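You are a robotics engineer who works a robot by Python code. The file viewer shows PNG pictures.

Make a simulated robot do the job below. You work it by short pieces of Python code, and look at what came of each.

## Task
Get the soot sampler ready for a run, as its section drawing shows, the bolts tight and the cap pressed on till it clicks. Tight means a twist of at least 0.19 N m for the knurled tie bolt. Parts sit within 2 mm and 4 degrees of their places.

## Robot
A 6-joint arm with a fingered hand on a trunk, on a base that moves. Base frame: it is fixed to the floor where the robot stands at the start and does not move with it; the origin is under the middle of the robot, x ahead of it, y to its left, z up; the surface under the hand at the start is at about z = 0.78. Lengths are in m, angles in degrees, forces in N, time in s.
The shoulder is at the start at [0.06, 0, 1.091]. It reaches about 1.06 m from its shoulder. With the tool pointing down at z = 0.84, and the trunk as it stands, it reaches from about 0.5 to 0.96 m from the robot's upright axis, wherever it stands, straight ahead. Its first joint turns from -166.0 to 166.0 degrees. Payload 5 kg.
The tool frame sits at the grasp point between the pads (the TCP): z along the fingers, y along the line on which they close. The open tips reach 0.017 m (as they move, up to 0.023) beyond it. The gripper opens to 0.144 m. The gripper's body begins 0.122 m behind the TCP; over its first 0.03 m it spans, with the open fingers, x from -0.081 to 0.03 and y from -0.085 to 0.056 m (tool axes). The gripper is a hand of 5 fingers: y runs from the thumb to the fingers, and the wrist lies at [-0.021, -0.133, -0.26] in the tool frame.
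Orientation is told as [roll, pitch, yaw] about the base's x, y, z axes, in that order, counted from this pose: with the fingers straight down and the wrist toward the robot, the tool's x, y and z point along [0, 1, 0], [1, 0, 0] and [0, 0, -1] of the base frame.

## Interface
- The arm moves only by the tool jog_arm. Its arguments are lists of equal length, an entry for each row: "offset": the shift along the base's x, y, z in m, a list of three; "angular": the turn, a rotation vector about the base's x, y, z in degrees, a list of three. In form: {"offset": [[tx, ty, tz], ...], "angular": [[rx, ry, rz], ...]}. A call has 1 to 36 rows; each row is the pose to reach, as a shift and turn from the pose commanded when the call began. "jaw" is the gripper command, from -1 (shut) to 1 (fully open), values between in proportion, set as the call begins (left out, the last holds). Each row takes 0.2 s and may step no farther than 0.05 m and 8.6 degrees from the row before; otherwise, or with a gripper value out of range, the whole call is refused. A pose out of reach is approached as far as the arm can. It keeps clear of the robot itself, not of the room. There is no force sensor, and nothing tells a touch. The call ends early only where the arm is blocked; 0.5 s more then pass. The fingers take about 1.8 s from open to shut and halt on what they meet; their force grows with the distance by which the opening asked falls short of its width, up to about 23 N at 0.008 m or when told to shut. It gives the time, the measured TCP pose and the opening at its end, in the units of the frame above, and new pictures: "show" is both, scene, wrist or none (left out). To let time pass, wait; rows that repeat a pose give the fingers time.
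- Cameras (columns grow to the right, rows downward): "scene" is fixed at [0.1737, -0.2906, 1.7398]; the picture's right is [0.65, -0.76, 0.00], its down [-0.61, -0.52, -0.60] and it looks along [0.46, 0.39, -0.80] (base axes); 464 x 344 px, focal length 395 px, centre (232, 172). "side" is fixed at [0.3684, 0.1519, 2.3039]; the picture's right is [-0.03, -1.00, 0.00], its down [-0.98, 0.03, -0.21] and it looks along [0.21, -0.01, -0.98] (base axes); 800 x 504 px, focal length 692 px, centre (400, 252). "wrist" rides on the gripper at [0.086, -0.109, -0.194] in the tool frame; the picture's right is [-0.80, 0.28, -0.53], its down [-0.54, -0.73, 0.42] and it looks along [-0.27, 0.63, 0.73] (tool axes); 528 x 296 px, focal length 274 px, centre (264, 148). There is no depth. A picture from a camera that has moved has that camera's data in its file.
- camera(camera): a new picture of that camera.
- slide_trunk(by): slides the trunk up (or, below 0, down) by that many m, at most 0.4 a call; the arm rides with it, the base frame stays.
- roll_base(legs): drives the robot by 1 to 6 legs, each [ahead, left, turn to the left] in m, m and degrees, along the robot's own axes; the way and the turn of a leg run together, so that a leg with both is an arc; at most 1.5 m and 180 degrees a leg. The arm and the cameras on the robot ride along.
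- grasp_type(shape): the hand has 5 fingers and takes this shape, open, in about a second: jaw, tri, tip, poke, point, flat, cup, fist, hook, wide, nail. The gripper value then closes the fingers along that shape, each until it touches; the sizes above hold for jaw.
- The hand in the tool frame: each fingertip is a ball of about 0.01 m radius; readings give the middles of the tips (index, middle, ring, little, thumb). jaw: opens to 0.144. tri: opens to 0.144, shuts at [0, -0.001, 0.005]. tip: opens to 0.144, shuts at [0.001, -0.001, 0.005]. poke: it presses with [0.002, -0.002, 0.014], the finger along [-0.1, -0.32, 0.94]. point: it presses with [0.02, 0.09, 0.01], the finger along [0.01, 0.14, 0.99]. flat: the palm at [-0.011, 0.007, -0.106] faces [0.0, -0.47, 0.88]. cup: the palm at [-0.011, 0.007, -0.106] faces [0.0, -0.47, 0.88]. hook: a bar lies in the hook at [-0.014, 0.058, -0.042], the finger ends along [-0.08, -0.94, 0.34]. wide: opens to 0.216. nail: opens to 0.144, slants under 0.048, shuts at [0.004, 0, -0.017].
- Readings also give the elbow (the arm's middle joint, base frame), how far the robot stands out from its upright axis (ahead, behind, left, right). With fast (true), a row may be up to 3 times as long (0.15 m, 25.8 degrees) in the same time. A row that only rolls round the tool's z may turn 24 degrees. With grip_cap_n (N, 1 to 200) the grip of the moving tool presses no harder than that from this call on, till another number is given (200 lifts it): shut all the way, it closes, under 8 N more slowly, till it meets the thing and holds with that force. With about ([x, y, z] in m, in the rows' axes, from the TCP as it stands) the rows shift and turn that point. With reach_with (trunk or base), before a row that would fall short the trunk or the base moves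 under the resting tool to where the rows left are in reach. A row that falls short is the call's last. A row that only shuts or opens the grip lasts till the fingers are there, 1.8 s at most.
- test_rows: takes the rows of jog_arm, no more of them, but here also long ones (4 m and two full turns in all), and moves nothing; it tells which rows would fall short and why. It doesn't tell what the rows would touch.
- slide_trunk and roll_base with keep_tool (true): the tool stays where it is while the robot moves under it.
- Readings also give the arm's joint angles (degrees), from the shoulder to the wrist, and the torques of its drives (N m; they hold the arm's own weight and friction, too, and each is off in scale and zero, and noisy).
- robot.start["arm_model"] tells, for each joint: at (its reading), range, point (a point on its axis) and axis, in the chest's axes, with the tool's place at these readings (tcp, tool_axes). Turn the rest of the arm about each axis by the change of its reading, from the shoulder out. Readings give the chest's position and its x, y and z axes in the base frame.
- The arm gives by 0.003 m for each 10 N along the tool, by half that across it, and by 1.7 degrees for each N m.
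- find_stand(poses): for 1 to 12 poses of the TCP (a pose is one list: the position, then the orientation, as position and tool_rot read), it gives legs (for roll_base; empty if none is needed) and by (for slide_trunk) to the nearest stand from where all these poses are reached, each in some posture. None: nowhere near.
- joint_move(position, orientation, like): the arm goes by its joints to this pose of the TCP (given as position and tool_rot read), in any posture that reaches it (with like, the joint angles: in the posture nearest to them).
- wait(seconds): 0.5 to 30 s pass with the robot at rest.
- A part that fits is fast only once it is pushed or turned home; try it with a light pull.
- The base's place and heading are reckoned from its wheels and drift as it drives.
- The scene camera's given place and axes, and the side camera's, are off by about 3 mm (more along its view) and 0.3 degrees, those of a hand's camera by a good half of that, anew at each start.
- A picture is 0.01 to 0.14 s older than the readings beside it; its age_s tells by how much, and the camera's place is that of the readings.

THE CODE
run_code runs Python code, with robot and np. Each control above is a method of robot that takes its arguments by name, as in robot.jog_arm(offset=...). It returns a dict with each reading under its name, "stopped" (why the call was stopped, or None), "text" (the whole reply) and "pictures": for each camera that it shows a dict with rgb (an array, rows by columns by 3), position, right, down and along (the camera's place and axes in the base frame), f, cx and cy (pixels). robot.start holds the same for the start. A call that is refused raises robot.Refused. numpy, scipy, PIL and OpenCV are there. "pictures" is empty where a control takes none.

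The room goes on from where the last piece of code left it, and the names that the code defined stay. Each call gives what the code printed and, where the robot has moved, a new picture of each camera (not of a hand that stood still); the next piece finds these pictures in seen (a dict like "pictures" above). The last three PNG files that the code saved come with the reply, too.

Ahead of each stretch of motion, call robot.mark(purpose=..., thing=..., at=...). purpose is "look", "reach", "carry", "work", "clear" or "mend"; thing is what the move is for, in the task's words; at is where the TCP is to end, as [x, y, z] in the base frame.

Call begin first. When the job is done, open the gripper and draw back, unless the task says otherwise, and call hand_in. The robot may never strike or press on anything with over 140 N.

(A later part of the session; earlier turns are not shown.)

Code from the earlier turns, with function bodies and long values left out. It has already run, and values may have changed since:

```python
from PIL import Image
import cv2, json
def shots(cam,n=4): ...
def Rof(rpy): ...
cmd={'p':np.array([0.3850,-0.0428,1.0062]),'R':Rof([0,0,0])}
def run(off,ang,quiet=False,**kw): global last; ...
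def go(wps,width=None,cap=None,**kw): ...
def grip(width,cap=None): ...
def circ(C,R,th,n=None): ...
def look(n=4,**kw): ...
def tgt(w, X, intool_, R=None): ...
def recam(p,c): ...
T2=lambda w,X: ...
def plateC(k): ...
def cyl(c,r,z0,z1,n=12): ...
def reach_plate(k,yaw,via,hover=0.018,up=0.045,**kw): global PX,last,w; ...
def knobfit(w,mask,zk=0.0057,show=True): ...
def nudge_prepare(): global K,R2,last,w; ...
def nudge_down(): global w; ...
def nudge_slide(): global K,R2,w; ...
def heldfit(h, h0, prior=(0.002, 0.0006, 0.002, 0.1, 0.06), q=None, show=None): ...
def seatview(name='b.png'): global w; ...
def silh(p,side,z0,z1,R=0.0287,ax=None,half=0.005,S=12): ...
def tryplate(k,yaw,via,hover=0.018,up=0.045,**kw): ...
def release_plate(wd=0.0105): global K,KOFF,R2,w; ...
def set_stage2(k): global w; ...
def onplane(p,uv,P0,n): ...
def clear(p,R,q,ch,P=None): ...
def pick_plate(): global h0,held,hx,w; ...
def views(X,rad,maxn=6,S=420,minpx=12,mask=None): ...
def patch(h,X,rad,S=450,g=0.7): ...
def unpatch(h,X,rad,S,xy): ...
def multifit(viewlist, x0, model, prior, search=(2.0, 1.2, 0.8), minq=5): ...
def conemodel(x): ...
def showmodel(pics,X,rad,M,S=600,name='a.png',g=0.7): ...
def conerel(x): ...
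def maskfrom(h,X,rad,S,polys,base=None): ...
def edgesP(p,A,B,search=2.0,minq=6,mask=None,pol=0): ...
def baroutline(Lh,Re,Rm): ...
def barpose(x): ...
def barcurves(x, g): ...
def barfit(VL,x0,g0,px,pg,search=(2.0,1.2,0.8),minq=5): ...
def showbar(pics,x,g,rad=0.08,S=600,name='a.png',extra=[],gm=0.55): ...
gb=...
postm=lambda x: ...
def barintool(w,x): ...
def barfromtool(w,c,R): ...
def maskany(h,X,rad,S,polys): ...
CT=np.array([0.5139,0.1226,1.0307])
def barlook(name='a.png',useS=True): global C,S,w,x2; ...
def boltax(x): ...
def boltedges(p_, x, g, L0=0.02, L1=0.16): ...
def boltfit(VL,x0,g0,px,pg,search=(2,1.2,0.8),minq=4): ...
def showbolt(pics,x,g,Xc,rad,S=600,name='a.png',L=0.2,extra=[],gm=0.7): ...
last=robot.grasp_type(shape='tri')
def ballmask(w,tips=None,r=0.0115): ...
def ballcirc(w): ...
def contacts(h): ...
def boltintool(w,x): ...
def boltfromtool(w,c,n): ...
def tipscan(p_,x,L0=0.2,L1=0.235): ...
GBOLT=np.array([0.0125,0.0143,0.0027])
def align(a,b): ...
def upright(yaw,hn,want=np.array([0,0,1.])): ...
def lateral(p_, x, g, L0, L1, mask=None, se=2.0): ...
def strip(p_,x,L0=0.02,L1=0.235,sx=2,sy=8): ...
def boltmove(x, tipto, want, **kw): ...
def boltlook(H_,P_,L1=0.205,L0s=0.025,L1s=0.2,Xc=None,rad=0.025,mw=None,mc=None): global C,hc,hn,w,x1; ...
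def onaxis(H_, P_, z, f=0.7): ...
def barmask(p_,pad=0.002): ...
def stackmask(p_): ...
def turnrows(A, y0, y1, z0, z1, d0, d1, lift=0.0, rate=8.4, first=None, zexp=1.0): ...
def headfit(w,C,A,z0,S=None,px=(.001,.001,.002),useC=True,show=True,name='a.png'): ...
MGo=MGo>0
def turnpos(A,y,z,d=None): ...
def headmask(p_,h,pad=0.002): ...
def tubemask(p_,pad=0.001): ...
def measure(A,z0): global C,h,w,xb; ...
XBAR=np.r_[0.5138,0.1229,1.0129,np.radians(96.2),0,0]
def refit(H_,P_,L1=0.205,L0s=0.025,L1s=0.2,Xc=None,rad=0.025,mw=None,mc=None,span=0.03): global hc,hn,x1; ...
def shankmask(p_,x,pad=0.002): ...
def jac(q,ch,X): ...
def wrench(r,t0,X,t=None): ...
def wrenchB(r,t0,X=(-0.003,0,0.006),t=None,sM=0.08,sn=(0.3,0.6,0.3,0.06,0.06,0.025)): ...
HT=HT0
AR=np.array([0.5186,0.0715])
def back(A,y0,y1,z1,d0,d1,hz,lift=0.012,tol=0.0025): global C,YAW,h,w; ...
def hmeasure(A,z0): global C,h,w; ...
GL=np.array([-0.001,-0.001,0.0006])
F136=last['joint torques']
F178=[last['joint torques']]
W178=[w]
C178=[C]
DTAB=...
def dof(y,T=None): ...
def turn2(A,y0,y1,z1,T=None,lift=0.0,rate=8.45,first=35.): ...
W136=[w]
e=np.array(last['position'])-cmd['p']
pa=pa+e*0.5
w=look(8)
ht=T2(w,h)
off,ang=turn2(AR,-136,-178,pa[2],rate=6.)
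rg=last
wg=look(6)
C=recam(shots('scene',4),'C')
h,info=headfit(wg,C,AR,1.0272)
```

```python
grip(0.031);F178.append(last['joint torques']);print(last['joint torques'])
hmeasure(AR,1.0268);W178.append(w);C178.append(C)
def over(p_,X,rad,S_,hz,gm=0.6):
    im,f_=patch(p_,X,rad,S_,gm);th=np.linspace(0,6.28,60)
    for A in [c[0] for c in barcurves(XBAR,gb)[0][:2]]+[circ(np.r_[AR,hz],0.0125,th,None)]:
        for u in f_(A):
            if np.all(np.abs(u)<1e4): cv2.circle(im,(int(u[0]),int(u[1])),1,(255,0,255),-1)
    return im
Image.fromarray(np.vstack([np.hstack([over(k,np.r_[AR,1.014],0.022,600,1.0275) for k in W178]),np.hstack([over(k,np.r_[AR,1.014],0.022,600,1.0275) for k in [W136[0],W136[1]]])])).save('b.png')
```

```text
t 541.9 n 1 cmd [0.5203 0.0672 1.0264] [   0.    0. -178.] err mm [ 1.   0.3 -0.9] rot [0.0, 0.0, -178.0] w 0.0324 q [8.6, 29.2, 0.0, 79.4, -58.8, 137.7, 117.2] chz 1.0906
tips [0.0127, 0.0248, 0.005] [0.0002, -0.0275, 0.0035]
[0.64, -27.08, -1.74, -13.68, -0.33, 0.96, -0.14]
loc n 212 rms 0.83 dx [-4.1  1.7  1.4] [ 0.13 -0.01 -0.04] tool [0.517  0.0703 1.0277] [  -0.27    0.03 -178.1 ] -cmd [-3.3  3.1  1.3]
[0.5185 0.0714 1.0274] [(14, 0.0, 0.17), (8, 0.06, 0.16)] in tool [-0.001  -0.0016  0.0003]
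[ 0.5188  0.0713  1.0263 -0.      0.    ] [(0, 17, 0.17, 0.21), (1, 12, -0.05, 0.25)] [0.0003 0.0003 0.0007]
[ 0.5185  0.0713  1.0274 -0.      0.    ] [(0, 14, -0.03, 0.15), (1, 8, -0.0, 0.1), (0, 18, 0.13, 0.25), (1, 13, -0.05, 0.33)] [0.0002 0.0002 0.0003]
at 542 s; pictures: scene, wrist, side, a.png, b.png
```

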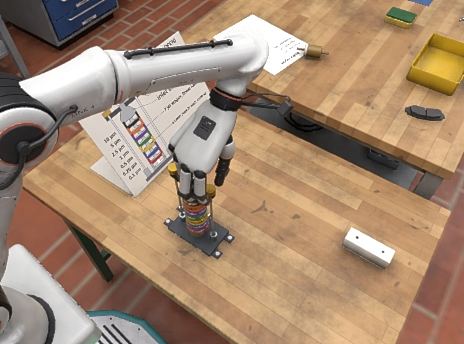

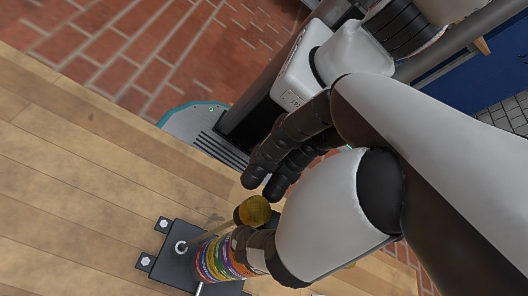

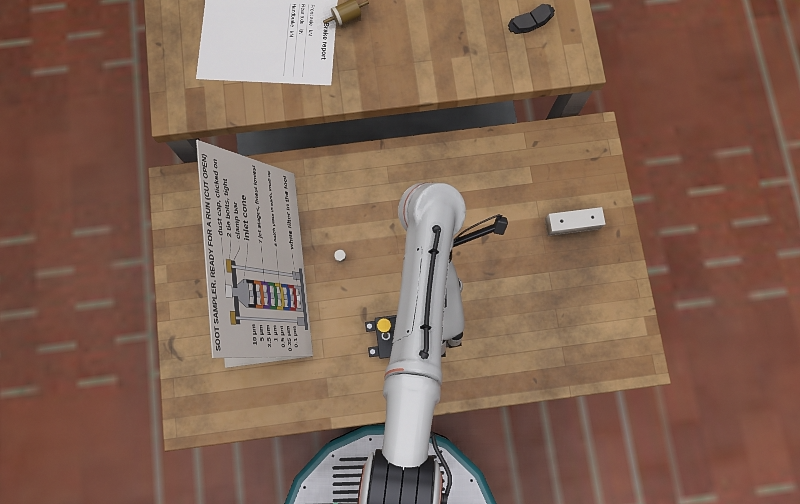

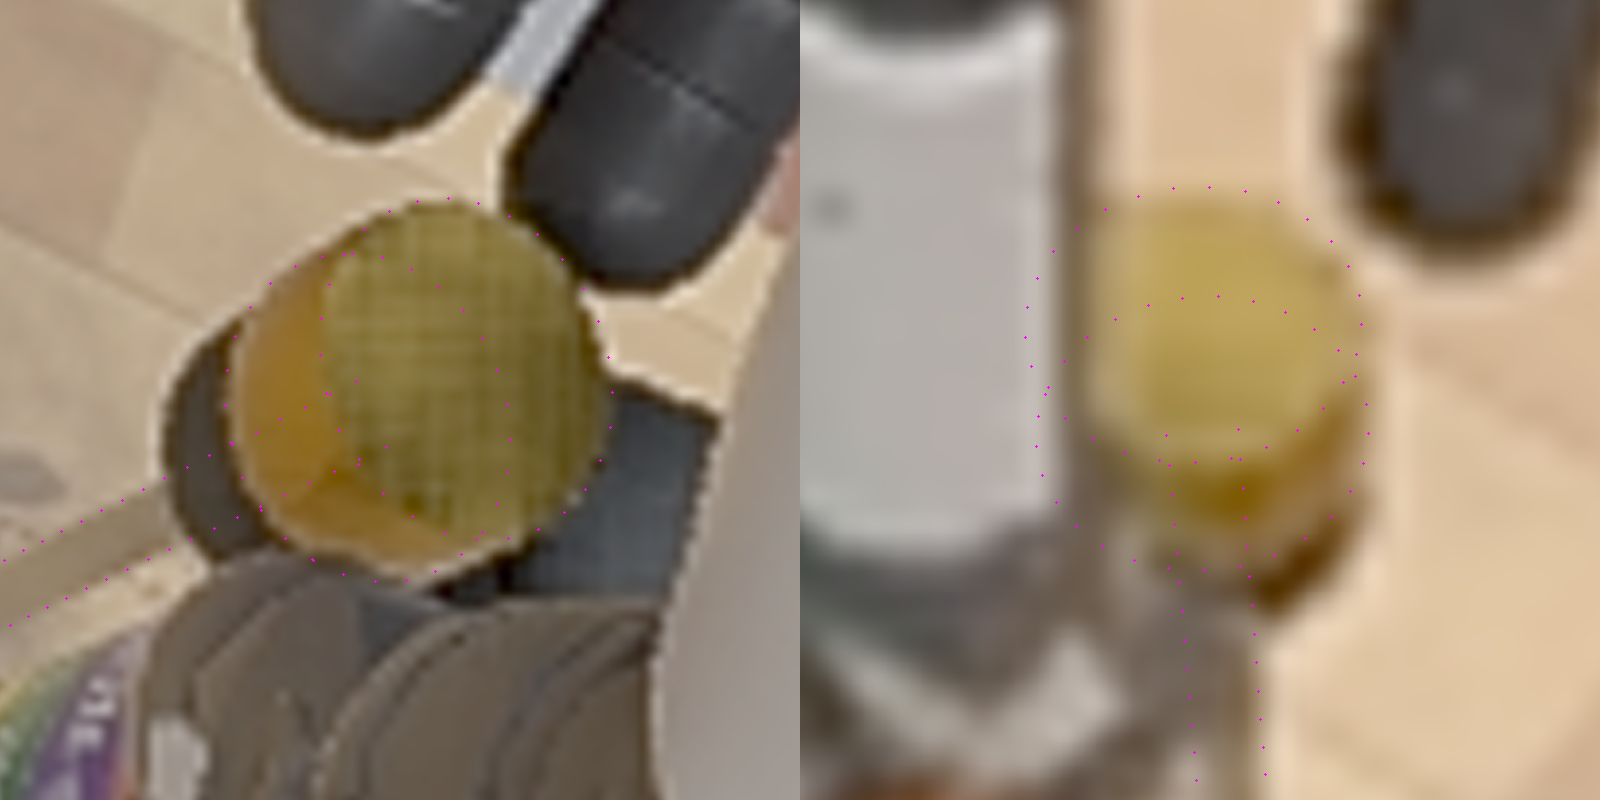

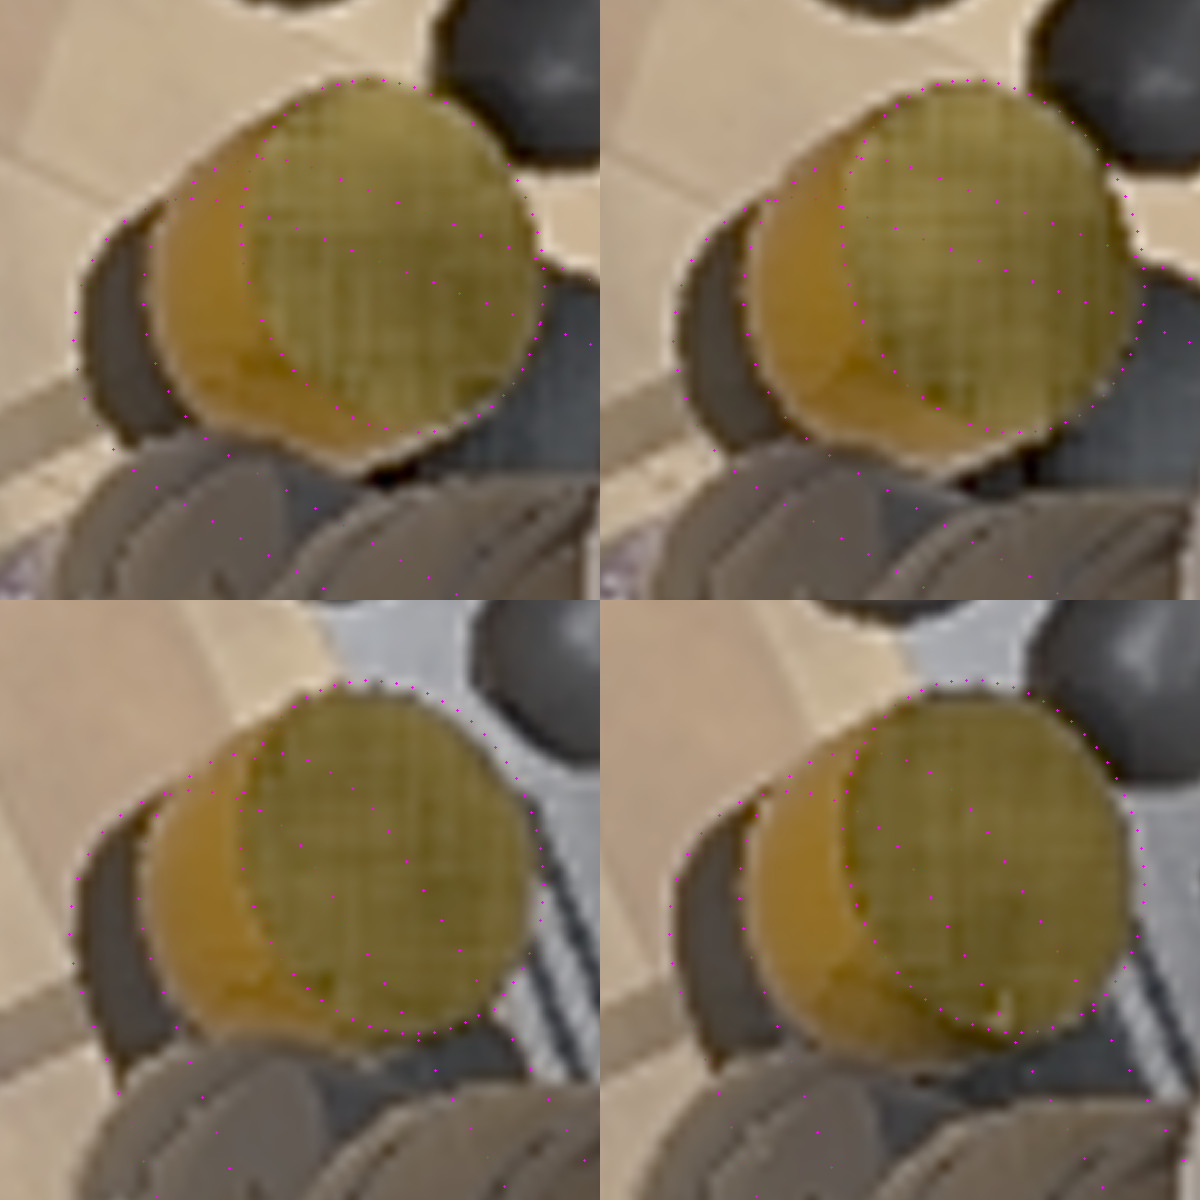

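```python
DTL=np.array([[-214,-0.0013,0.0024],[-195,-0.0013,0.0022],[-136,-0.001,0.0012],[-30,0.0005,0.0002],[3,0.0003,0.0007],[60,0.0004,0.0017]])
PP=lambda A,y,z,T=None:np.r_[A[:2],z]-Rof([0,0,y])@HT-np.r_[dof(y,T),0]
AL=np.array([0.5080,0.1747])
def cross(A0,A1,y0,y1,z1,T0,T1,zt=1.066,rate=8.45):
    tot=abs(y1-y0);n=max(int(np.ceil(tot/rate))+1,16);wv=np.ones(n);wv[0]=wv[-1]=0.5;t=np.cumsum(wv)/wv.sum();z0=cmd['p'][2];Ps=[]
    ss=lambda u:(lambda v:v*v*(3-2*v))(np.clip(u,0,1));e0=cmd['p']-PP(A0,y0,z0,T0);m=min(0.3,5.5/n)
    for k in t:
        y=y0+(y1-y0)*k;s=ss((k-m*0.8)/(1-m*1.8));z=z0+(zt-z0)*ss(k/m) if k<0.5 else z1+(zt-z1)*ss((1-k)/m/1.1)
        Ps.append(PP(A0,y,z,T0)*(1-s)+PP(A1,y,z,T1)*s+e0*(1-ss(k/m)))
    return np.array(Ps)-cmd['p'],np.c_[np.zeros((n,2)),(y1-y0)*t]
off,ang=cross(AR,AL,-178,60,1.0318,DTAB,DTL);print(np.c_[off+cmd['p'],ang[:,2]-178].round(4))
print(robot.test_rows(offset=np.round(off,5).tolist(),angular=np.round(ang,3).tolist())['text'][:100])
```

```text
[[   0.5205    0.0673    1.0274 -173.8966]
 [   0.5208    0.0676    1.0341 -165.6897]
 [   0.5211    0.0679    1.0444 -157.4828]
 [   0.5213    0.0682    1.0553 -149.2759]
 [   0.5216    0.0686    1.0635 -141.069 ]
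 [   0.5216    0.0702    1.066  -132.8621]
 [   0.5214    0.0732    1.066  -124.6552]
 [   0.521     0.0775    1.066  -116.4483]
 [   0.5204    0.0829    1.066  -108.2414]
 [   0.5197    0.0892    1.066  -100.0345]
 [   0.5189    0.0963    1.066   -91.8276]
 [   0.518     0.1039    1.066   -83.6207]
 [   0.5169    0.112     1.066   -75.4138]
 [   0.5158    0.1203    1.066   -67.2069]
 [   0.5147    0.1286    1.066   -59.    ]
 [   0.5135    0.1368    1.066   -50.7931]
 [   0.5123    0.1447    1.066   -42.5862]
 [   0.5111    0.1521    1.066   -34.3793]
 [   0.51      0.1588    1.066   -26.1724]
 [   0.5091    0.1646    1.066   -17.9655]
 [   0.5083    0.1693    1.066    -9.7586]
 [   0.5076    0.173     1.066    -1.5517]
 [   0.507     0.1753    1.066     6.6552]
 [   0.5066    0.1761    1.0657   14.8621]
 [   0.5062    0.1758    1.0614   23.069 ]
 [   0.5059    0.1754    1.0539   31.2759]
 [   0.5057    0.175     1.0452   39.4828]
 [   0.5054    0.1745    1.0374   47.6897]
 [   0.5053    0.1741    1.0325   55.8966]
 [   0.5052    0.1738    1.0318   60.    ]]
every row is in reach
fingertips at the last pose, as now bent (base frame): [[0.507, 0.202, 1.026],
at 542 s; pictures: scene, wrist, side
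```

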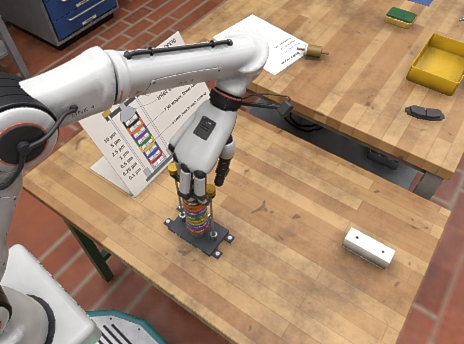

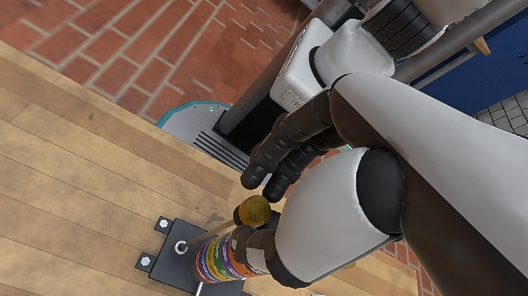

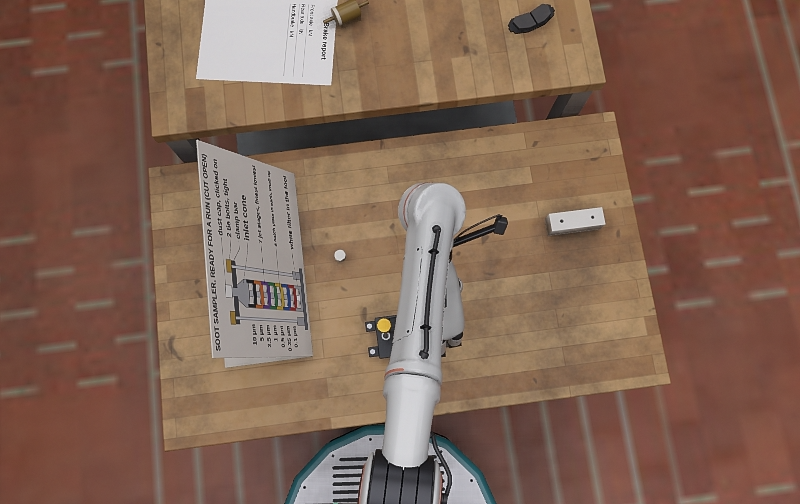

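```python
robot.mark(purpose="reach",thing="left tie bolt",at=(cmd['p']+off[-1]).round(4).tolist())
run(off,ang);YAW=60
w=look(8);C=recam(shots('scene',8),'C');h,info=headfit(w,C,AL,1.0277);ht=T2(w,h);print(h,ht,last['joint torques']);W60=[w]
assert np.abs(ht[:2]-GL[:2]).max()<0.002
VL=[(C,headmask(C,h,0.012)|headmask(C,np.r_[AR,1.027])|tubemask(C),1,[0,1])]
xb,_,info,sd_=barfit(VL,XBAR,gb,[.0003,.0003,.0003,.005,.02,.005],[1e-6]*7);print(xb[:3],np.degrees(xb[3:]),info,sd_[:6])
x,_,info,sd_=boltfit([(C,None,1,[0,1],0.03,0.04)],np.r_[AR,1.027,0,0],GBOLT,[.0002,.0002,.002,1e-5,1e-5],[1e-6]*3,search=(1.6,1.1,0.8));print(x,info,sd_[:3]);C60=[C]
off,ang=turn2(AL,60,-167,1.0314,T=DTL)
robot.mark(purpose="work",thing="left tie bolt",at=(cmd['p']+off[-1]).round(4).tolist())
grip(0.0,12);print(last['joint torques'],last['fingertips'])
run(off,ang);YAW=-167;rg=last
print(last['joint torques'],last['fingertips'])
wg=look(6);C=recam(shots('scene',4),'C');h,info=headfit(wg,C,AL,1.027);print(h,T2(wg,h))
```

```text
t 548.4 n 30 cmd [0.5052 0.1738 1.0318] [ 0.  0. 60.] err mm [-0.5  0.2 -1.7] rot [-0.1, 0.1, 60.1] w 0.0328 q [18.4, 0.9, 0.0, 116.2, 21.6, 72.8, -119.0] chz 1.0916
loc n 151 rms 0.88 dx [0.3 2.3 0.8] [-0.   -0.19 -0.15] tool [0.5068 0.1761 1.0327] [-0.3  -0.03 60.07] -cmd [1.6 2.2 0.9]
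[0.5078 0.1748 1.0282] [-0.0015 -0.0006  0.0044] [0.44, -17.91, -1.82, -15.78, 2.29, 1.0, -0.15]
[0.514 0.123 1.013] [96.1722 -0.0963  0.0276] [(0, 20, -0.27, 0.27), (1, 41, -0.09, 0.19)] [0.0002 0.0003 0.0003 0.0046 0.0117 0.005 ]
[ 0.5186  0.0715  1.027  -0.      0.    ] [(0, 18, -0.08, 0.09), (1, 12, 0.04, 0.09)] [0.0002 0.0002 0.0005]
t 549.8 n 1 cmd [0.5052 0.1738 1.0318] [ 0.  0. 60.] err mm [-0.8  0.3 -2.1] rot [-0.1, 0.2, 60.0] w 0.0196 q [18.4, 0.9, 0.0, 116.2, 21.6, 72.7, -118.8] chz 1.0915
tips [0.013, 0.0154, 0.005] [0.0, -0.0187, 0.0045]
[0.79, -17.82, -1.7, -16.42, 2.25, 1.07, -0.14] [[0.013, 0.0154, 0.005], [-0.0133, 0.0207, 0.0052], [-0.0343, -0.0106, -0.0822], [-0.0508, -0.0105, -0.0915], [0.0, -0.0187, 0.0045]]
t 555.9 n 28 cmd [0.5102 0.1707 1.0314] [   0.    0. -167.] err mm [ 1.6 -0.8  2.3] rot [0.4, -0.1, -167.2] w 0.0156 q [-3.8, 25.3, 0.0, 84.2, -57.4, 136.5, 119.8] chz 1.0916
[0.44, -22.96, -1.79, -11.79, 0.27, 1.31, -0.22] [[0.0133, 0.0141, 0.0054], [-0.0142, 0.0201, 0.0053], [-0.0355, -0.0078, -0.0866], [-0.0521, -0.0107, -0.0954], [-0.002, -0.0189, 0.0045]]
loc n 169 rms 0.78 dx [-3.8  1.4  0.2] [ 0.1   0.15 -0.05] tool [0.5073 0.1727 1.0347] [   0.19   -0.28 -167.22] -cmd [-2.9  2.1  3.3]
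[0.5078 0.1748 1.0267] [-0.002  -0.0009  0.008 ]
at 556 s; pictures: scene, wrist, side, a.png
```

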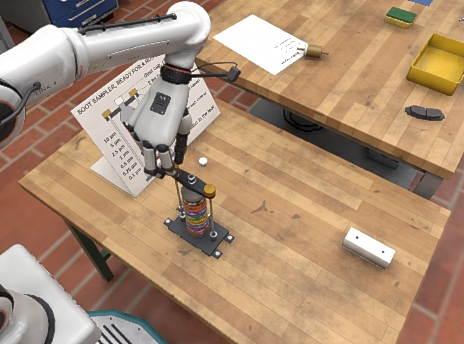

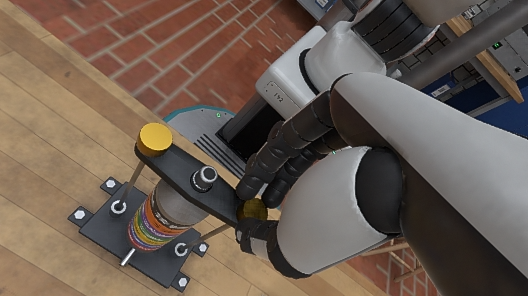

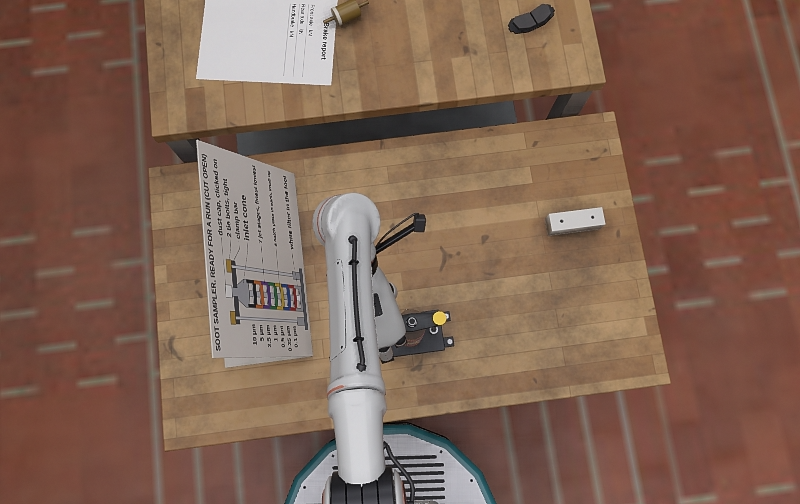

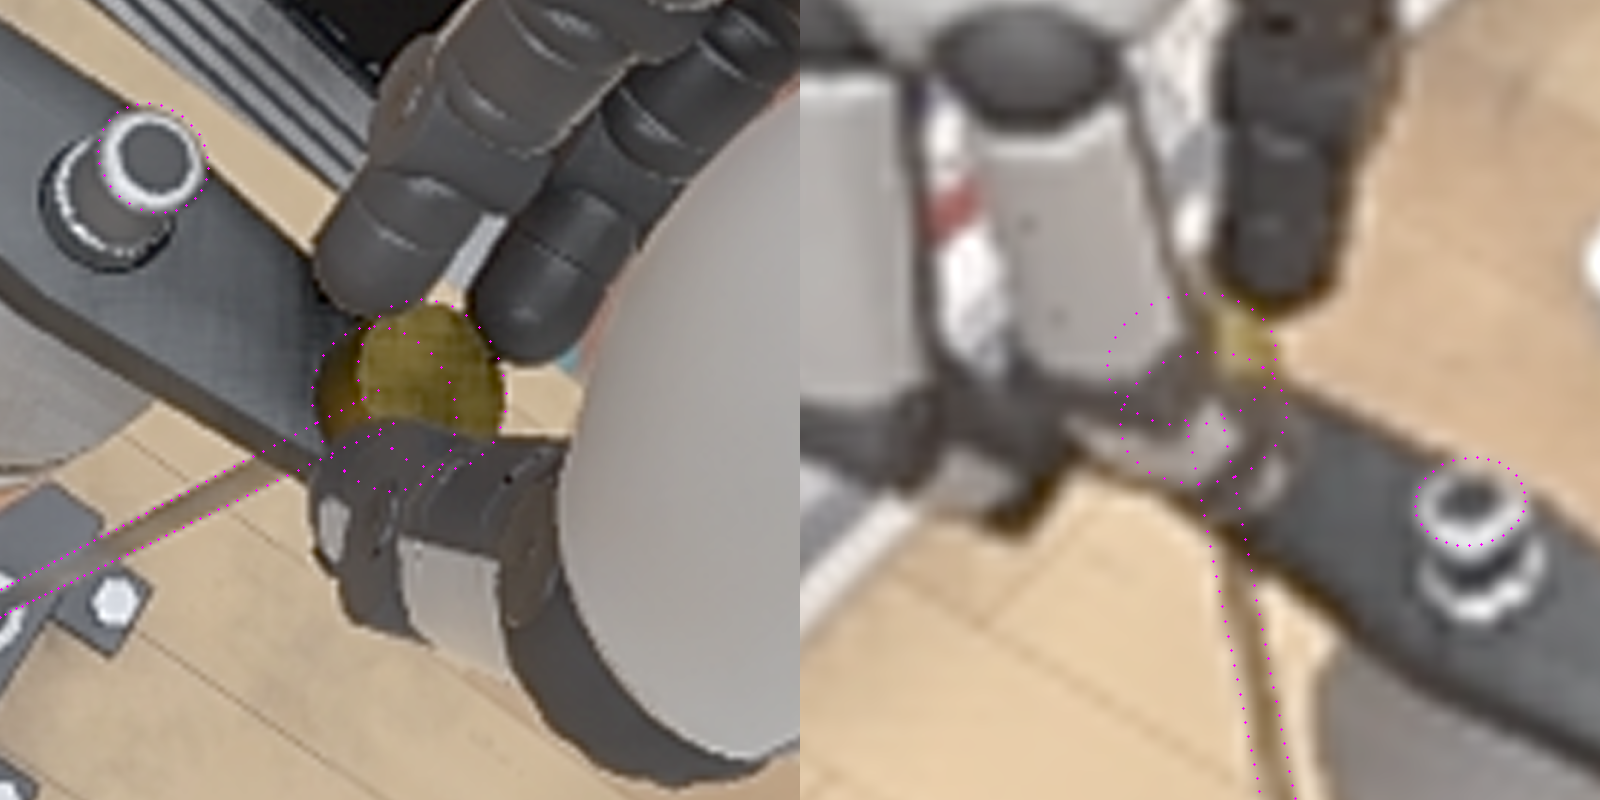

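```python
grip(0.031);F167=[last['joint torques']];print(F167,wrenchB(rg,np.mean(F167,0))[0].round(2))
w=look(10);C=recam(shots('scene',8),'C');h,info=headfit(w,C,AL,1.027,show=False);print(h,info,'in tool',T2(w,h));W167=[w]
def allfit(w,C,zl,zr,show=True):
    hl,hr=np.r_[AL,zl],np.r_[AR,zr]
    hm=lambda p_,pad:headmask(p_,hl,pad)|headmask(p_,hr,pad)
    VL=[(w,MGo|ballmask(w)|hm(w,0.001)|tubemask(w),1,[0,1]),(C,headmask(C,hl,0.012)|hm(C,0.001)|tubemask(C),0.7,[0,1])]
    xb,_,info,sd_=barfit(VL,XBAR,gb,[.001,.001,.001,.02,.02,.005],[1e-6]*7);c,R=barpose(xb)
    print('bar',xb[:3],np.degrees(xb[3:]).round(2),'ends',(c+R[:,0]*gb[0])[2].round(4),(c-R[:,0]*gb[0])[2].round(4),[i[1:] for i in info])
    for hh in(hl,hr):
        x,_,info,sd_=boltfit([(w,MGo|ballmask(w),1,[0,1],0.03,0.04)],np.r_[hh,0,0],GBOLT,[.0002,.0002,.002,1e-5,1e-5],[1e-6]*3,search=(1.6,1.1,0.8));print('head',x[:3],[i[1:] for i in info])
    if show: showbar([w,C],xb,gb,0.08,800,'b.png',extra=[(hl,0.0125,None),(hr,0.0125,None),(CT,0.008,None)])
    return xb
xb=allfit(w,C,1.027,1.027)
pa=tgt(w,np.r_[AL,1.0270],GL);e=np.array(last['position'])-cmd['p'];pa=pa+e*0.5;pa[2]=max(pa[2],1.0262);print(pa)
pa[:2]=(pa[:2]+PP(AL,-169,0,DTL)[:2])/2
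go([(pa,-169)],v=0.02);YAW=-169
w=look(8);h,info=headfit(w,C,AL,1.027,show=False);ht=T2(w,h);print(h,ht)
assert np.abs(ht[:2]-GL[:2]).max()<0.0018
grip(0.0,200);print(last['joint torques'],last['fingertips'])
off,ang=turn2(AL,-169,-213,pa[2],T=DTL,rate=6.)
robot.mark(purpose="work",thing="left tie bolt",at=(cmd['p']+off[-1]).round(4).tolist())
run(off,ang);YAW=-213;rg=last
print(last['joint torques'],last['fingertips'])
wg=look(6);C=recam(shots('scene',4),'C');h,info=headfit(wg,C,AL,1.027);print(h,T2(wg,h))
```

```text
t 557.4 n 1 cmd [0.5102 0.1707 1.0314] [   0.    0. -167.] err mm [ 0.6  1.  -1.3] rot [-0.2, -0.1, -167.0] w 0.0327 q [-3.7, 25.3, 0.0, 84.5, -56.8, 136.0, 119.8] chz 1.0916
tips [0.0131, 0.0256, 0.005] [-0.0003, -0.0272, 0.0037]
[[0.51, -25.71, -1.76, -13.57, -0.25, 0.98, -0.16]] [-2.06  0.78 -4.5   0.03  0.01 -0.07]
loc n 159 rms 0.79 dx [-3.3  1.5  0.5] [ 0.12  0.03 -0.02] tool [0.5067 0.1736 1.0325] [  -0.24   -0.19 -167.02] -cmd [-3.5  3.   1.1]
[0.5077 0.1748 1.027 ] [(18, 0.04, 0.12), (8, -0.03, 0.05)] in tool [-0.0009 -0.0013  0.0055]
bar [0.5138 0.1232 1.0131] [96.01 -0.05 -0.03] ends 1.013 1.0131 [(25, -0.07, 0.07), (46, -0.07, 0.08), (19, -0.2, 0.2), (42, -0.08, 0.08)]
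head [0.508  0.1747 1.0274] [(18, 0.06, 0.17), (8, -0.07, 0.07)]
head [0.5186 0.0717 1.0268] [(18, 0.04, 0.17), (13, 0.05, 0.08)]
[0.5111 0.171  1.0262]
t 558.3 n 2 cmd [0.5106 0.1708 1.0262] [   0.    0. -169.] err mm [1.1 1.3 0.6] rot [0.0, -0.2, -168.9] w 0.0327 q [-3.4, 25.9, 0.0, 84.4, -55.7, 135.6, 121.6] chz 1.0916
loc n 154 rms 0.77 dx [-3.   2.4  0.3] [ 0.05  0.16 -0.12] tool [0.5071 0.1737 1.028 ] [  -0.19   -0.31 -168.87] -cmd [-3.5  2.9  1.8]
[0.5078 0.1749 1.027 ] [-0.001  -0.0009  0.001 ]
t 559.6 n 1 cmd [0.5106 0.1708 1.0262] [   0.    0. -169.] err mm [1.2 1.1 0.6] rot [0.0, -0.2, -168.9] w 0.0164 q [-3.4, 25.9, 0.0, 84.4, -55.7, 135.6, 121.5] chz 1.0916
tips [0.0118, 0.0171, 0.0066] [0.0002, -0.0203, 0.0043]
[0.76, -24.61, -1.71, -13.37, -0.1, 1.1, -0.22] [[0.0118, 0.0171, 0.0066], [-0.0121, 0.0184, 0.0048], [-0.0352, -0.0101, -0.0807], [-0.0519, -0.011, -0.0888], [0.0002, -0.0203, 0.0043]]
t 561.9 n 9 cmd [0.5084 0.1699 1.0262] [  0.   0. 147.] err mm [ 0.7 -0.5 -0.6] rot [0.0, -0.1, 146.9] w 0.017 q [6.7, 25.5, 0.0, 85.0, -30.7, 129.4, 158.7] chz 1.0915
[0.14, -25.99, -1.71, -13.23, 1.5, 2.24, -0.18] [[0.0137, 0.0144, 0.0052], [-0.0137, 0.0193, 0.0052], [-0.0351, -0.0054, -0.0926], [-0.0523, -0.0082, -0.0999], [-0.0004, -0.0178, 0.0038]]
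loc n 101 rms 0.85 dx [-3.   1.9 -0.1] [ 0.25  0.1  -0.14] tool [0.5073 0.1732 1.0274] [ -0.18  -0.23 146.8 ] -cmd [-1.   3.2  1.2]
[0.5079 0.1747 1.0267] [-0.0016  0.0004  0.0007]
at 562 s; pictures: scene, wrist, side, b.png, a.png
```

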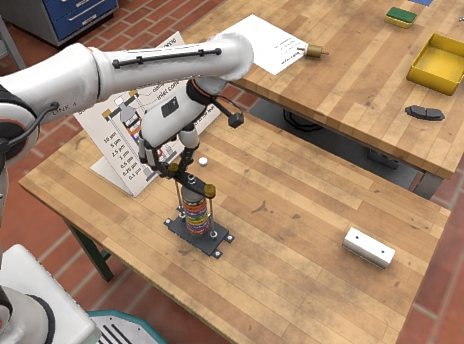

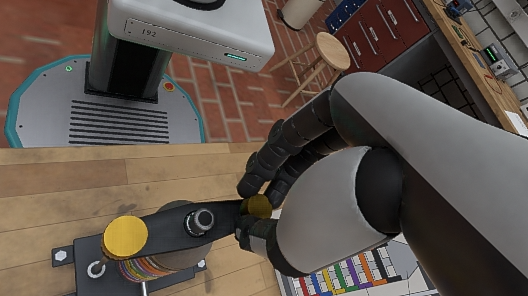

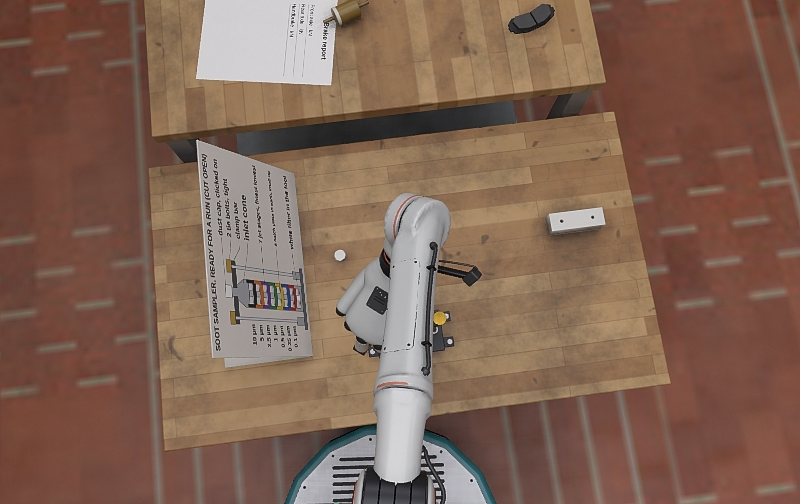

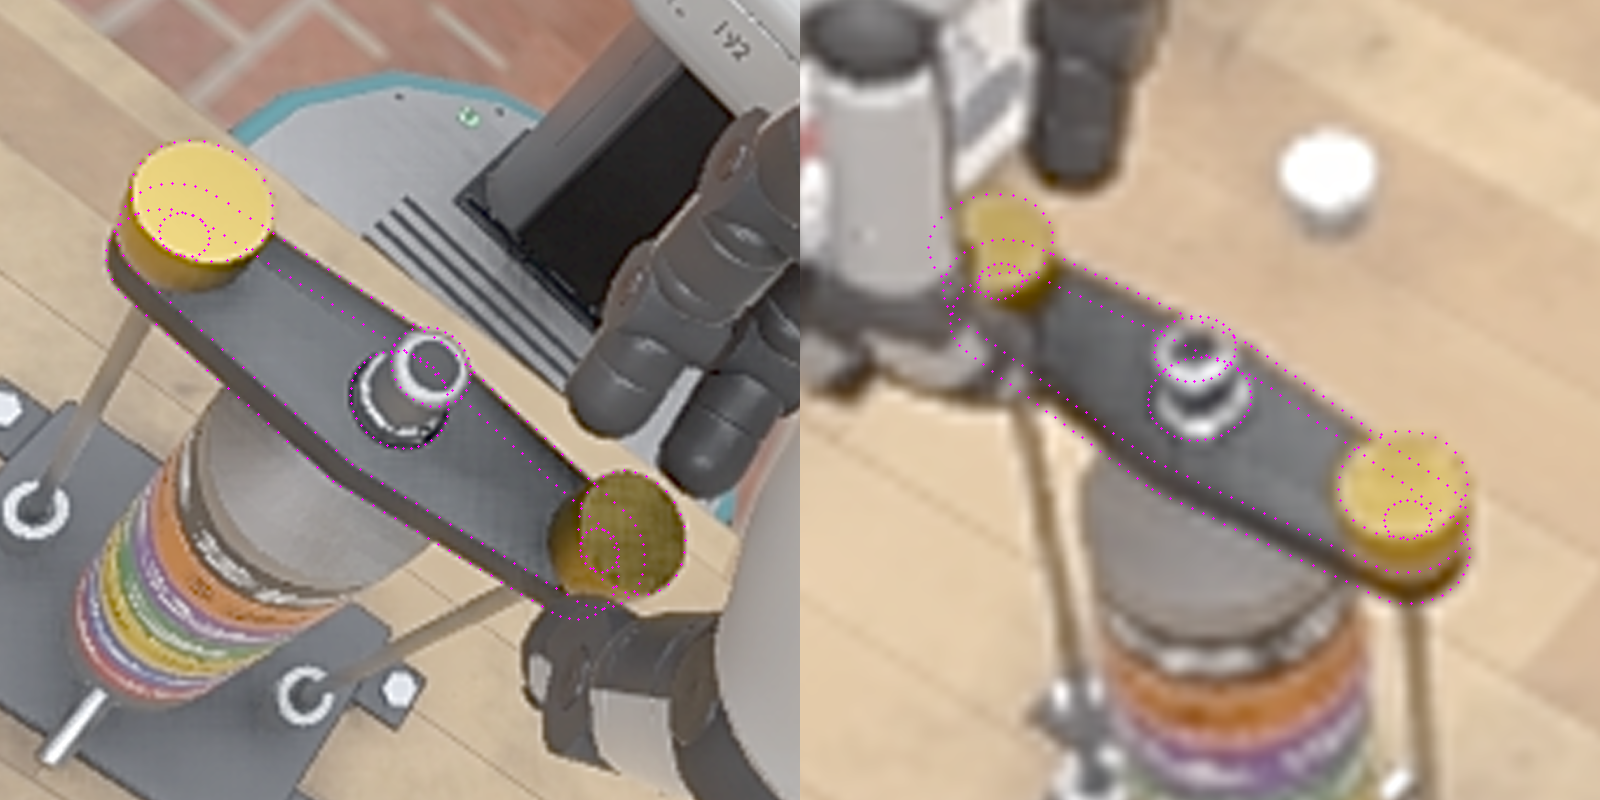

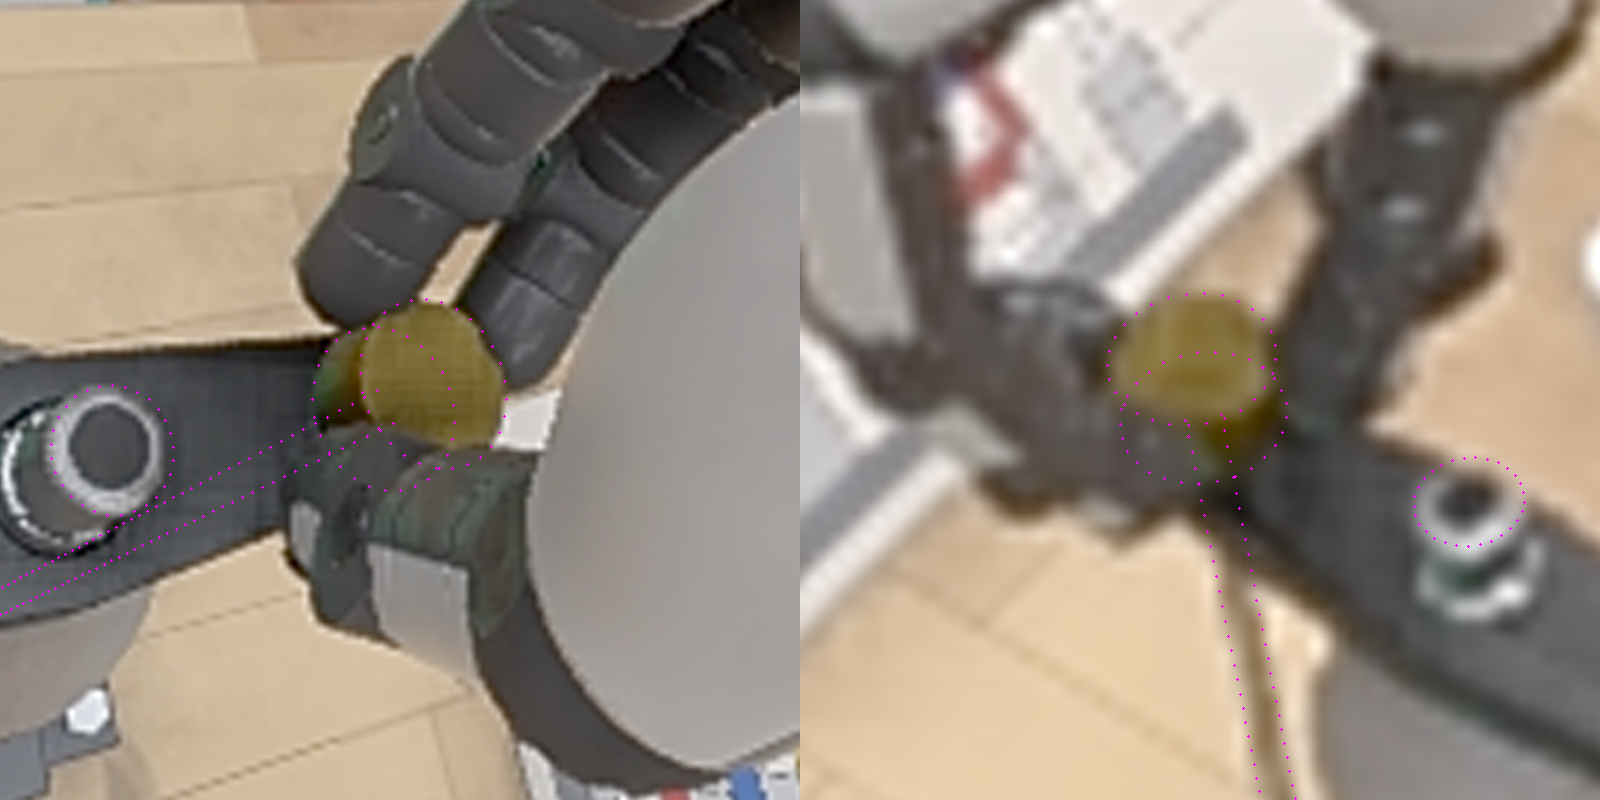

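```python
RAT=[]
def ratchet(A,y0,y1,z,T,free):
    # open, swing back to y0, close with full force, turn clockwise to y1
    global YAW,rg
    off,ang=turn2(A,YAW,y0,z,T=T)
    z3=np.zeros((1,3))
    grip(0.030);free.append(last['joint torques']);W=wrenchB(rg,np.mean(free,0))[0];print('  free',last['joint torques'],'wrench of last stroke',W.round(2))
    run(off,ang);YAW=y0
    off,ang=turn2(A,y0,y1,z,T=T,rate=6.5)
    run(np.vstack([z3,off]),np.vstack([z3,ang]),jaw=-1,grip_cap_n=200);YAW=y1;rg=last
    W=wrenchB(rg,np.mean(free,0))[0];RAT.append((last,W));print('  held',last['joint torques'],[last['fingertips'][i] for i in(0,1,4)],W.round(2))
    return W
F213=[]
robot.mark(purpose="work",thing="left tie bolt",at=cmd['p'].round(4).tolist())
W=ratchet(AL,-169,-213,1.026,DTL,F213)
wg=look(6);C=recam(shots('scene',4),'C');h,info=headfit(wg,C,AL,1.0267);print(h,T2(wg,h))
```

```text
t 563.4 n 1 cmd [0.5084 0.1699 1.0262] [  0.   0. 147.] err mm [ 0.5 -0.  -0.4] rot [0.0, -0.1, 146.9] w 0.0306 q [6.7, 25.4, 0.0, 85.1, -30.6, 129.3, 158.8] chz 1.0916
tips [0.013, 0.0252, 0.0057] [0.0005, -0.0267, 0.004]
  free [0.55, -25.63, -1.68, -13.82, 1.06, 1.93, -0.15] wrench of last stroke [-0.56  1.46 -0.44  0.03 -0.02 -0.04]
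t 565.2 n 7 cmd [0.5101 0.1706 1.026 ] [   0.    0. -169.] err mm [ 0.8 -0.3 -1.1] rot [0.0, 0.1, -168.8] w 0.0306 q [-3.3, 25.6, 0.0, 84.7, -55.2, 134.9, 122.0] chz 1.0916
t 567.7 n 9 cmd [0.5084 0.1699 1.026 ] [  0.   0. 147.] err mm [-0.2  1.  -1.2] rot [0.0, -0.1, 147.0] w 0.0173 q [6.7, 25.4, 0.0, 85.2, -30.7, 129.4, 158.6] chz 1.0916
  held [-0.24, -25.79, -1.71, -13.61, 1.66, 2.14, -0.21] [[0.0116, 0.0137, 0.0043], [-0.0134, 0.0204, 0.0052], [0.0, -0.0189, 0.0028]] [ 0.53  1.95 -0.72  0.01 -0.01 -0.06]
loc n 99 rms 0.83 dx [-1.7  2.1 -0.5] [ 0.24  0.03 -0.04] tool [0.5065 0.1731 1.0271] [ -0.19  -0.36 147.01] -cmd [-1.8  3.2  1.1]
[0.5079 0.1744 1.0269] [-0.0018 -0.0005  0.0002]
at 568 s; pictures: scene, wrist, side, a.png
```

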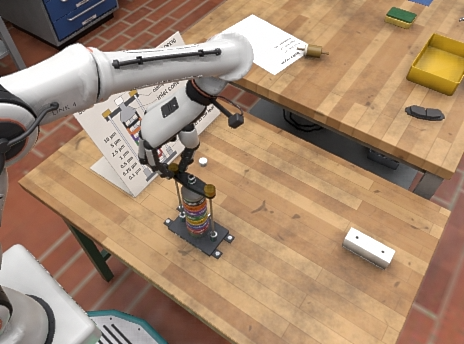

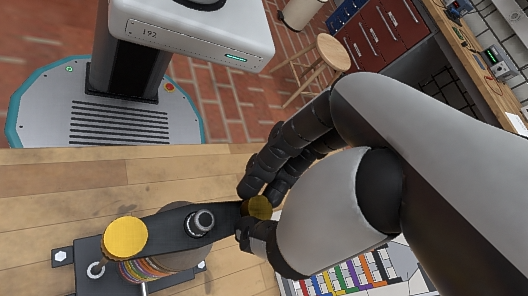

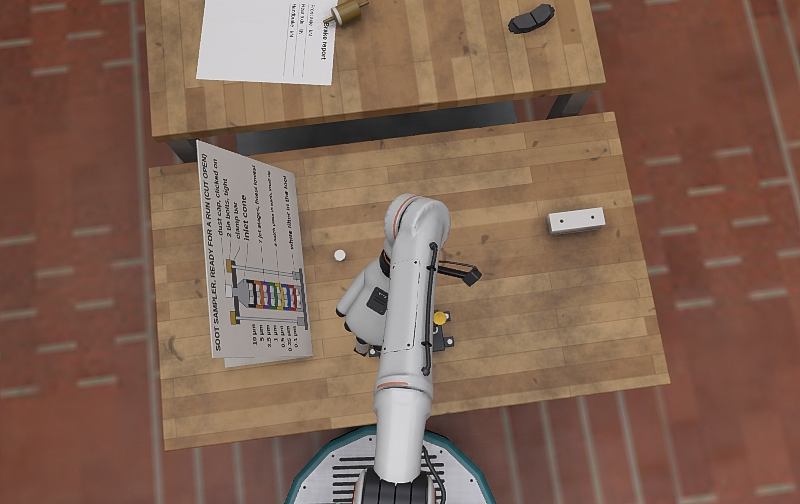

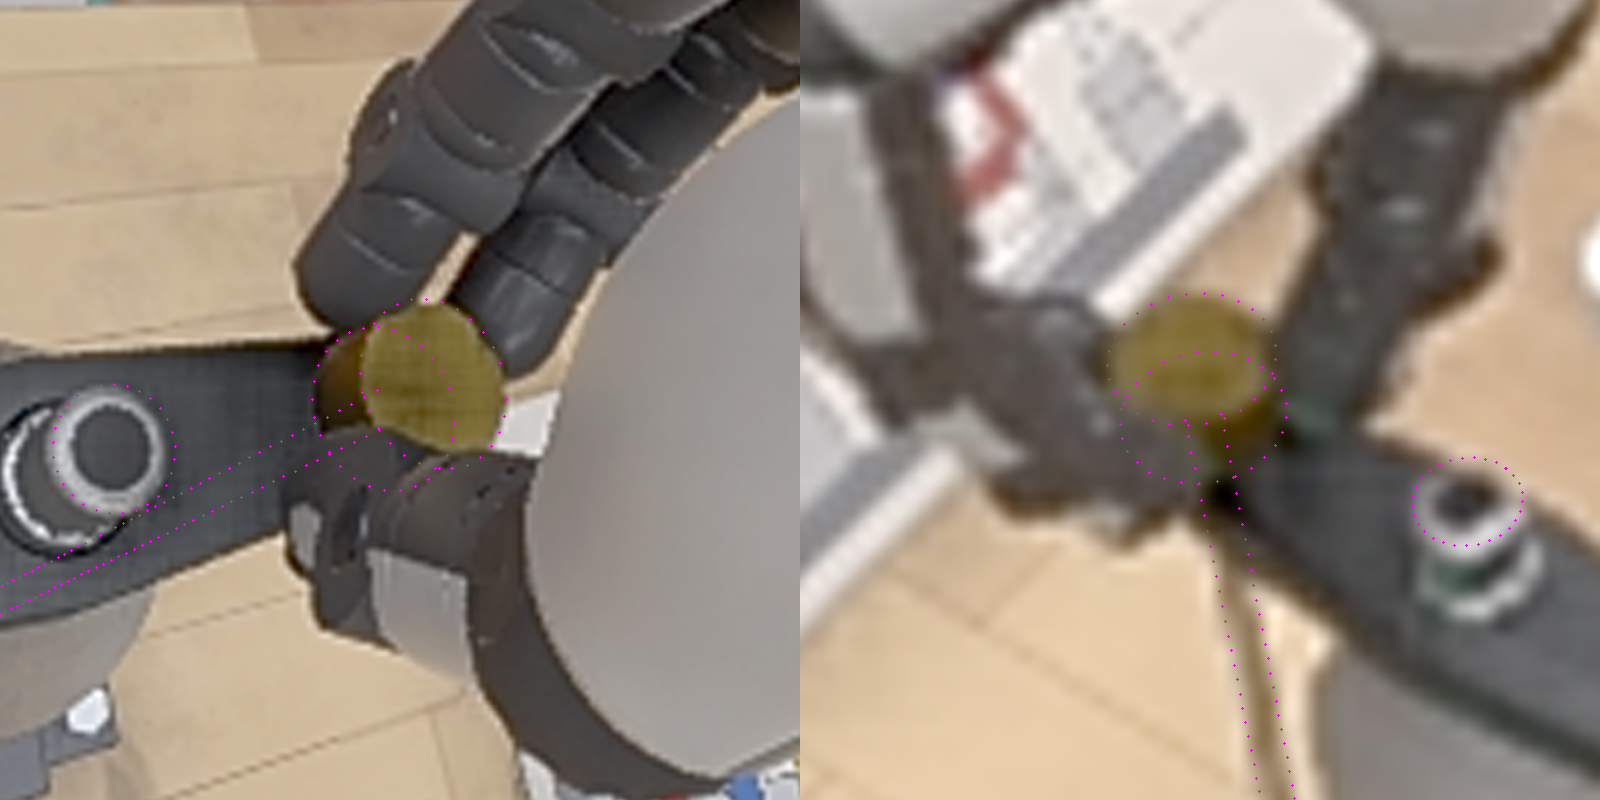

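```python
for i in range(3):
    W=ratchet(AL,-169,-213,1.026,DTL,F213)
    wg=look(6);h,info=headfit(wg,C,AL,1.0267,show=False);print(h,T2(wg,h))
    if W[5]<-0.13 or T2(wg,h)[2]>0.003 or last['stopped']: break
C=recam(shots('scene',8),'C');xb=allfit(wg,C,1.0266,1.0268)
```

```text
t 569.2 n 1 cmd [0.5084 0.1699 1.026 ] [  0.   0. 147.] err mm [ 0.   0.9 -0.8] rot [-0.2, 0.0, 147.2] w 0.0319 q [6.7, 25.3, 0.0, 85.3, -30.6, 129.2, 158.5] chz 1.0916
tips [0.0134, 0.0252, 0.0049] [-0.0006, -0.0259, 0.0042]
  free [0.48, -25.66, -1.56, -13.64, 1.08, 1.93, -0.16] wrench of last stroke [ 0.59  1.88 -0.57  0.01 -0.01 -0.06]
t 571.1 n 7 cmd [0.5101 0.1706 1.026 ] [   0.    0. -169.] err mm [1.3 1.1 0.3] rot [-0.2, -0.3, -168.9] w 0.0319 q [-3.3, 25.9, 0.0, 84.4, -55.7, 135.7, 121.5] chz 1.0916
t 573.8 n 9 cmd [0.5084 0.1699 1.026 ] [  0.   0. 147.] err mm [-0.4  0.2 -1.2] rot [-0.1, -0.2, 146.8] w 0.0188 q [6.8, 25.4, 0.0, 85.3, -30.4, 129.2, 158.7] chz 1.0916
  held [0.11, -25.77, -1.69, -13.27, 1.4, 2.02, -0.17] [[0.0123, 0.0153, 0.0038], [-0.0119, 0.0192, 0.0048], [-0.0005, -0.0204, 0.0044]] [ 0.1   1.13 -1.05  0.01 -0.01 -0.06]
loc n 100 rms 0.84 dx [-1.6  2.8 -0.3] [ 0.23  0.04 -0.15] tool [0.5062 0.1736 1.027 ] [ -0.36  -0.36 146.69] -cmd [-2.1  3.7  1. ]
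[0.508  0.1744 1.0265] [-0.0016 -0.0011  0.0005]
t 575.3 n 1 cmd [0.5084 0.1699 1.026 ] [  0.   0. 147.] err mm [ 0.1 -0.  -0.7] rot [-0.2, -0.1, 146.9] w 0.03 q [6.8, 25.3, 0.0, 85.2, -30.5, 129.3, 158.6] chz 1.0916
tips [0.0128, 0.0244, 0.0063] [0.0, -0.0268, 0.0037]
  free [0.6, -25.71, -1.83, -13.62, 1.08, 1.97, -0.14] wrench of last stroke [ 0.16  1.13 -1.05  0.   -0.01 -0.06]
t 577.2 n 7 cmd [0.5101 0.1706 1.026 ] [   0.    0. -169.] err mm [ 0.2 -0.4 -1.4] rot [0.2, -0.1, -168.9] w 0.0308 q [-3.3, 25.7, 0.0, 84.7, -55.3, 135.0, 122.1] chz 1.0916
t 579.8 n 9 cmd [0.5084 0.1699 1.026 ] [  0.   0. 147.] err mm [ 0.3 -0.7 -0.5] rot [0.0, 0.0, 147.3] w 0.0155 q [6.7, 25.3, 0.0, 85.2, -30.8, 129.3, 158.5] chz 1.0916
  held [-0.42, -24.58, -1.76, -12.76, 1.75, 2.0, -0.26] [[0.0115, 0.0126, 0.0051], [-0.0134, 0.0197, 0.0049], [-0.0015, -0.0189, 0.0038]] [ 0.47  2.51 -3.24  0.02 -0.01 -0.07]
loc n 101 rms 0.8 dx [-1.5  1.4  0.6] [ 0.16 -0.04 -0.21] tool [0.5063 0.1727 1.0275] [ -0.21  -0.22 147.1 ] -cmd [-2.1  2.8  1.5]
[0.5081 0.1744 1.0265] [-0.0025 -0.0006  0.0011]
t 581.3 n 1 cmd [0.5084 0.1699 1.026 ] [  0.   0. 147.] err mm [ 0.3 -0.3 -0.9] rot [-0.1, 0.0, 147.3] w 0.033 q [6.7, 25.3, 0.0, 85.4, -30.6, 129.1, 158.5] chz 1.0916
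tips [0.0131, 0.0246, 0.0049] [0.0005, -0.0272, 0.0038]
  free [0.42, -25.78, -1.78, -13.77, 1.04, 1.94, -0.16] wrench of last stroke [ 0.48  2.52 -3.29  0.02 -0.01 -0.07]
t 583.2 n 7 cmd [0.5101 0.1706 1.026 ] [   0.    0. -169.] err mm [ 0.1 -1.1 -0.4] rot [-0.2, 0.1, -169.1] w 0.0329 q [-3.2, 25.5, 0.0, 84.9, -54.8, 134.7, 122.4] chz 1.0916
t 585.9 n 9 cmd [0.5084 0.1699 1.026 ] [  0.   0. 147.] err mm [-0.2 -0.4 -0.3] rot [0.2, 0.0, 147.0] w 0.0175 q [6.6, 25.3, 0.0, 85.3, -30.7, 129.2, 158.8] chz 1.0908
  held [0.2, -26.77, -1.83, -14.52, 1.6, 2.57, -0.04] [[0.0117, 0.0141, 0.006], [-0.0135, 0.0194, 0.0049], [-0.0014, -0.019, 0.0031]] [ 0.07  1.2   2.91  0.01  0.   -0.17]
loc n 99 rms 0.83 dx [-2.7  1.8 -0.3] [ 0.2   0.02 -0.07] tool [0.5064 0.173  1.0267] [ -0.11  -0.26 146.97] -cmd [-2.   3.1  0.7]
[0.5068 0.1747 1.0277] [-0.0016  0.0005 -0.0009]
bar [0.5139 0.1223 1.0126] [95.96 -0.73  0.07] ends 1.012 1.0133 [(33, -0.09, 0.16), (26, -0.04, 0.08), (18, -0.33, 0.33), (43, -0.07, 0.07)]
head [0.5079 0.1747 1.0264] [(5, 0.06, 0.06), (4, -0.0, 0.19)]
head [0.5187 0.0713 1.0253] [(18, -0.05, 0.07), (14, 0.24, 0.41)]
at 586 s; pictures: scene, wrist, side, b.png
```

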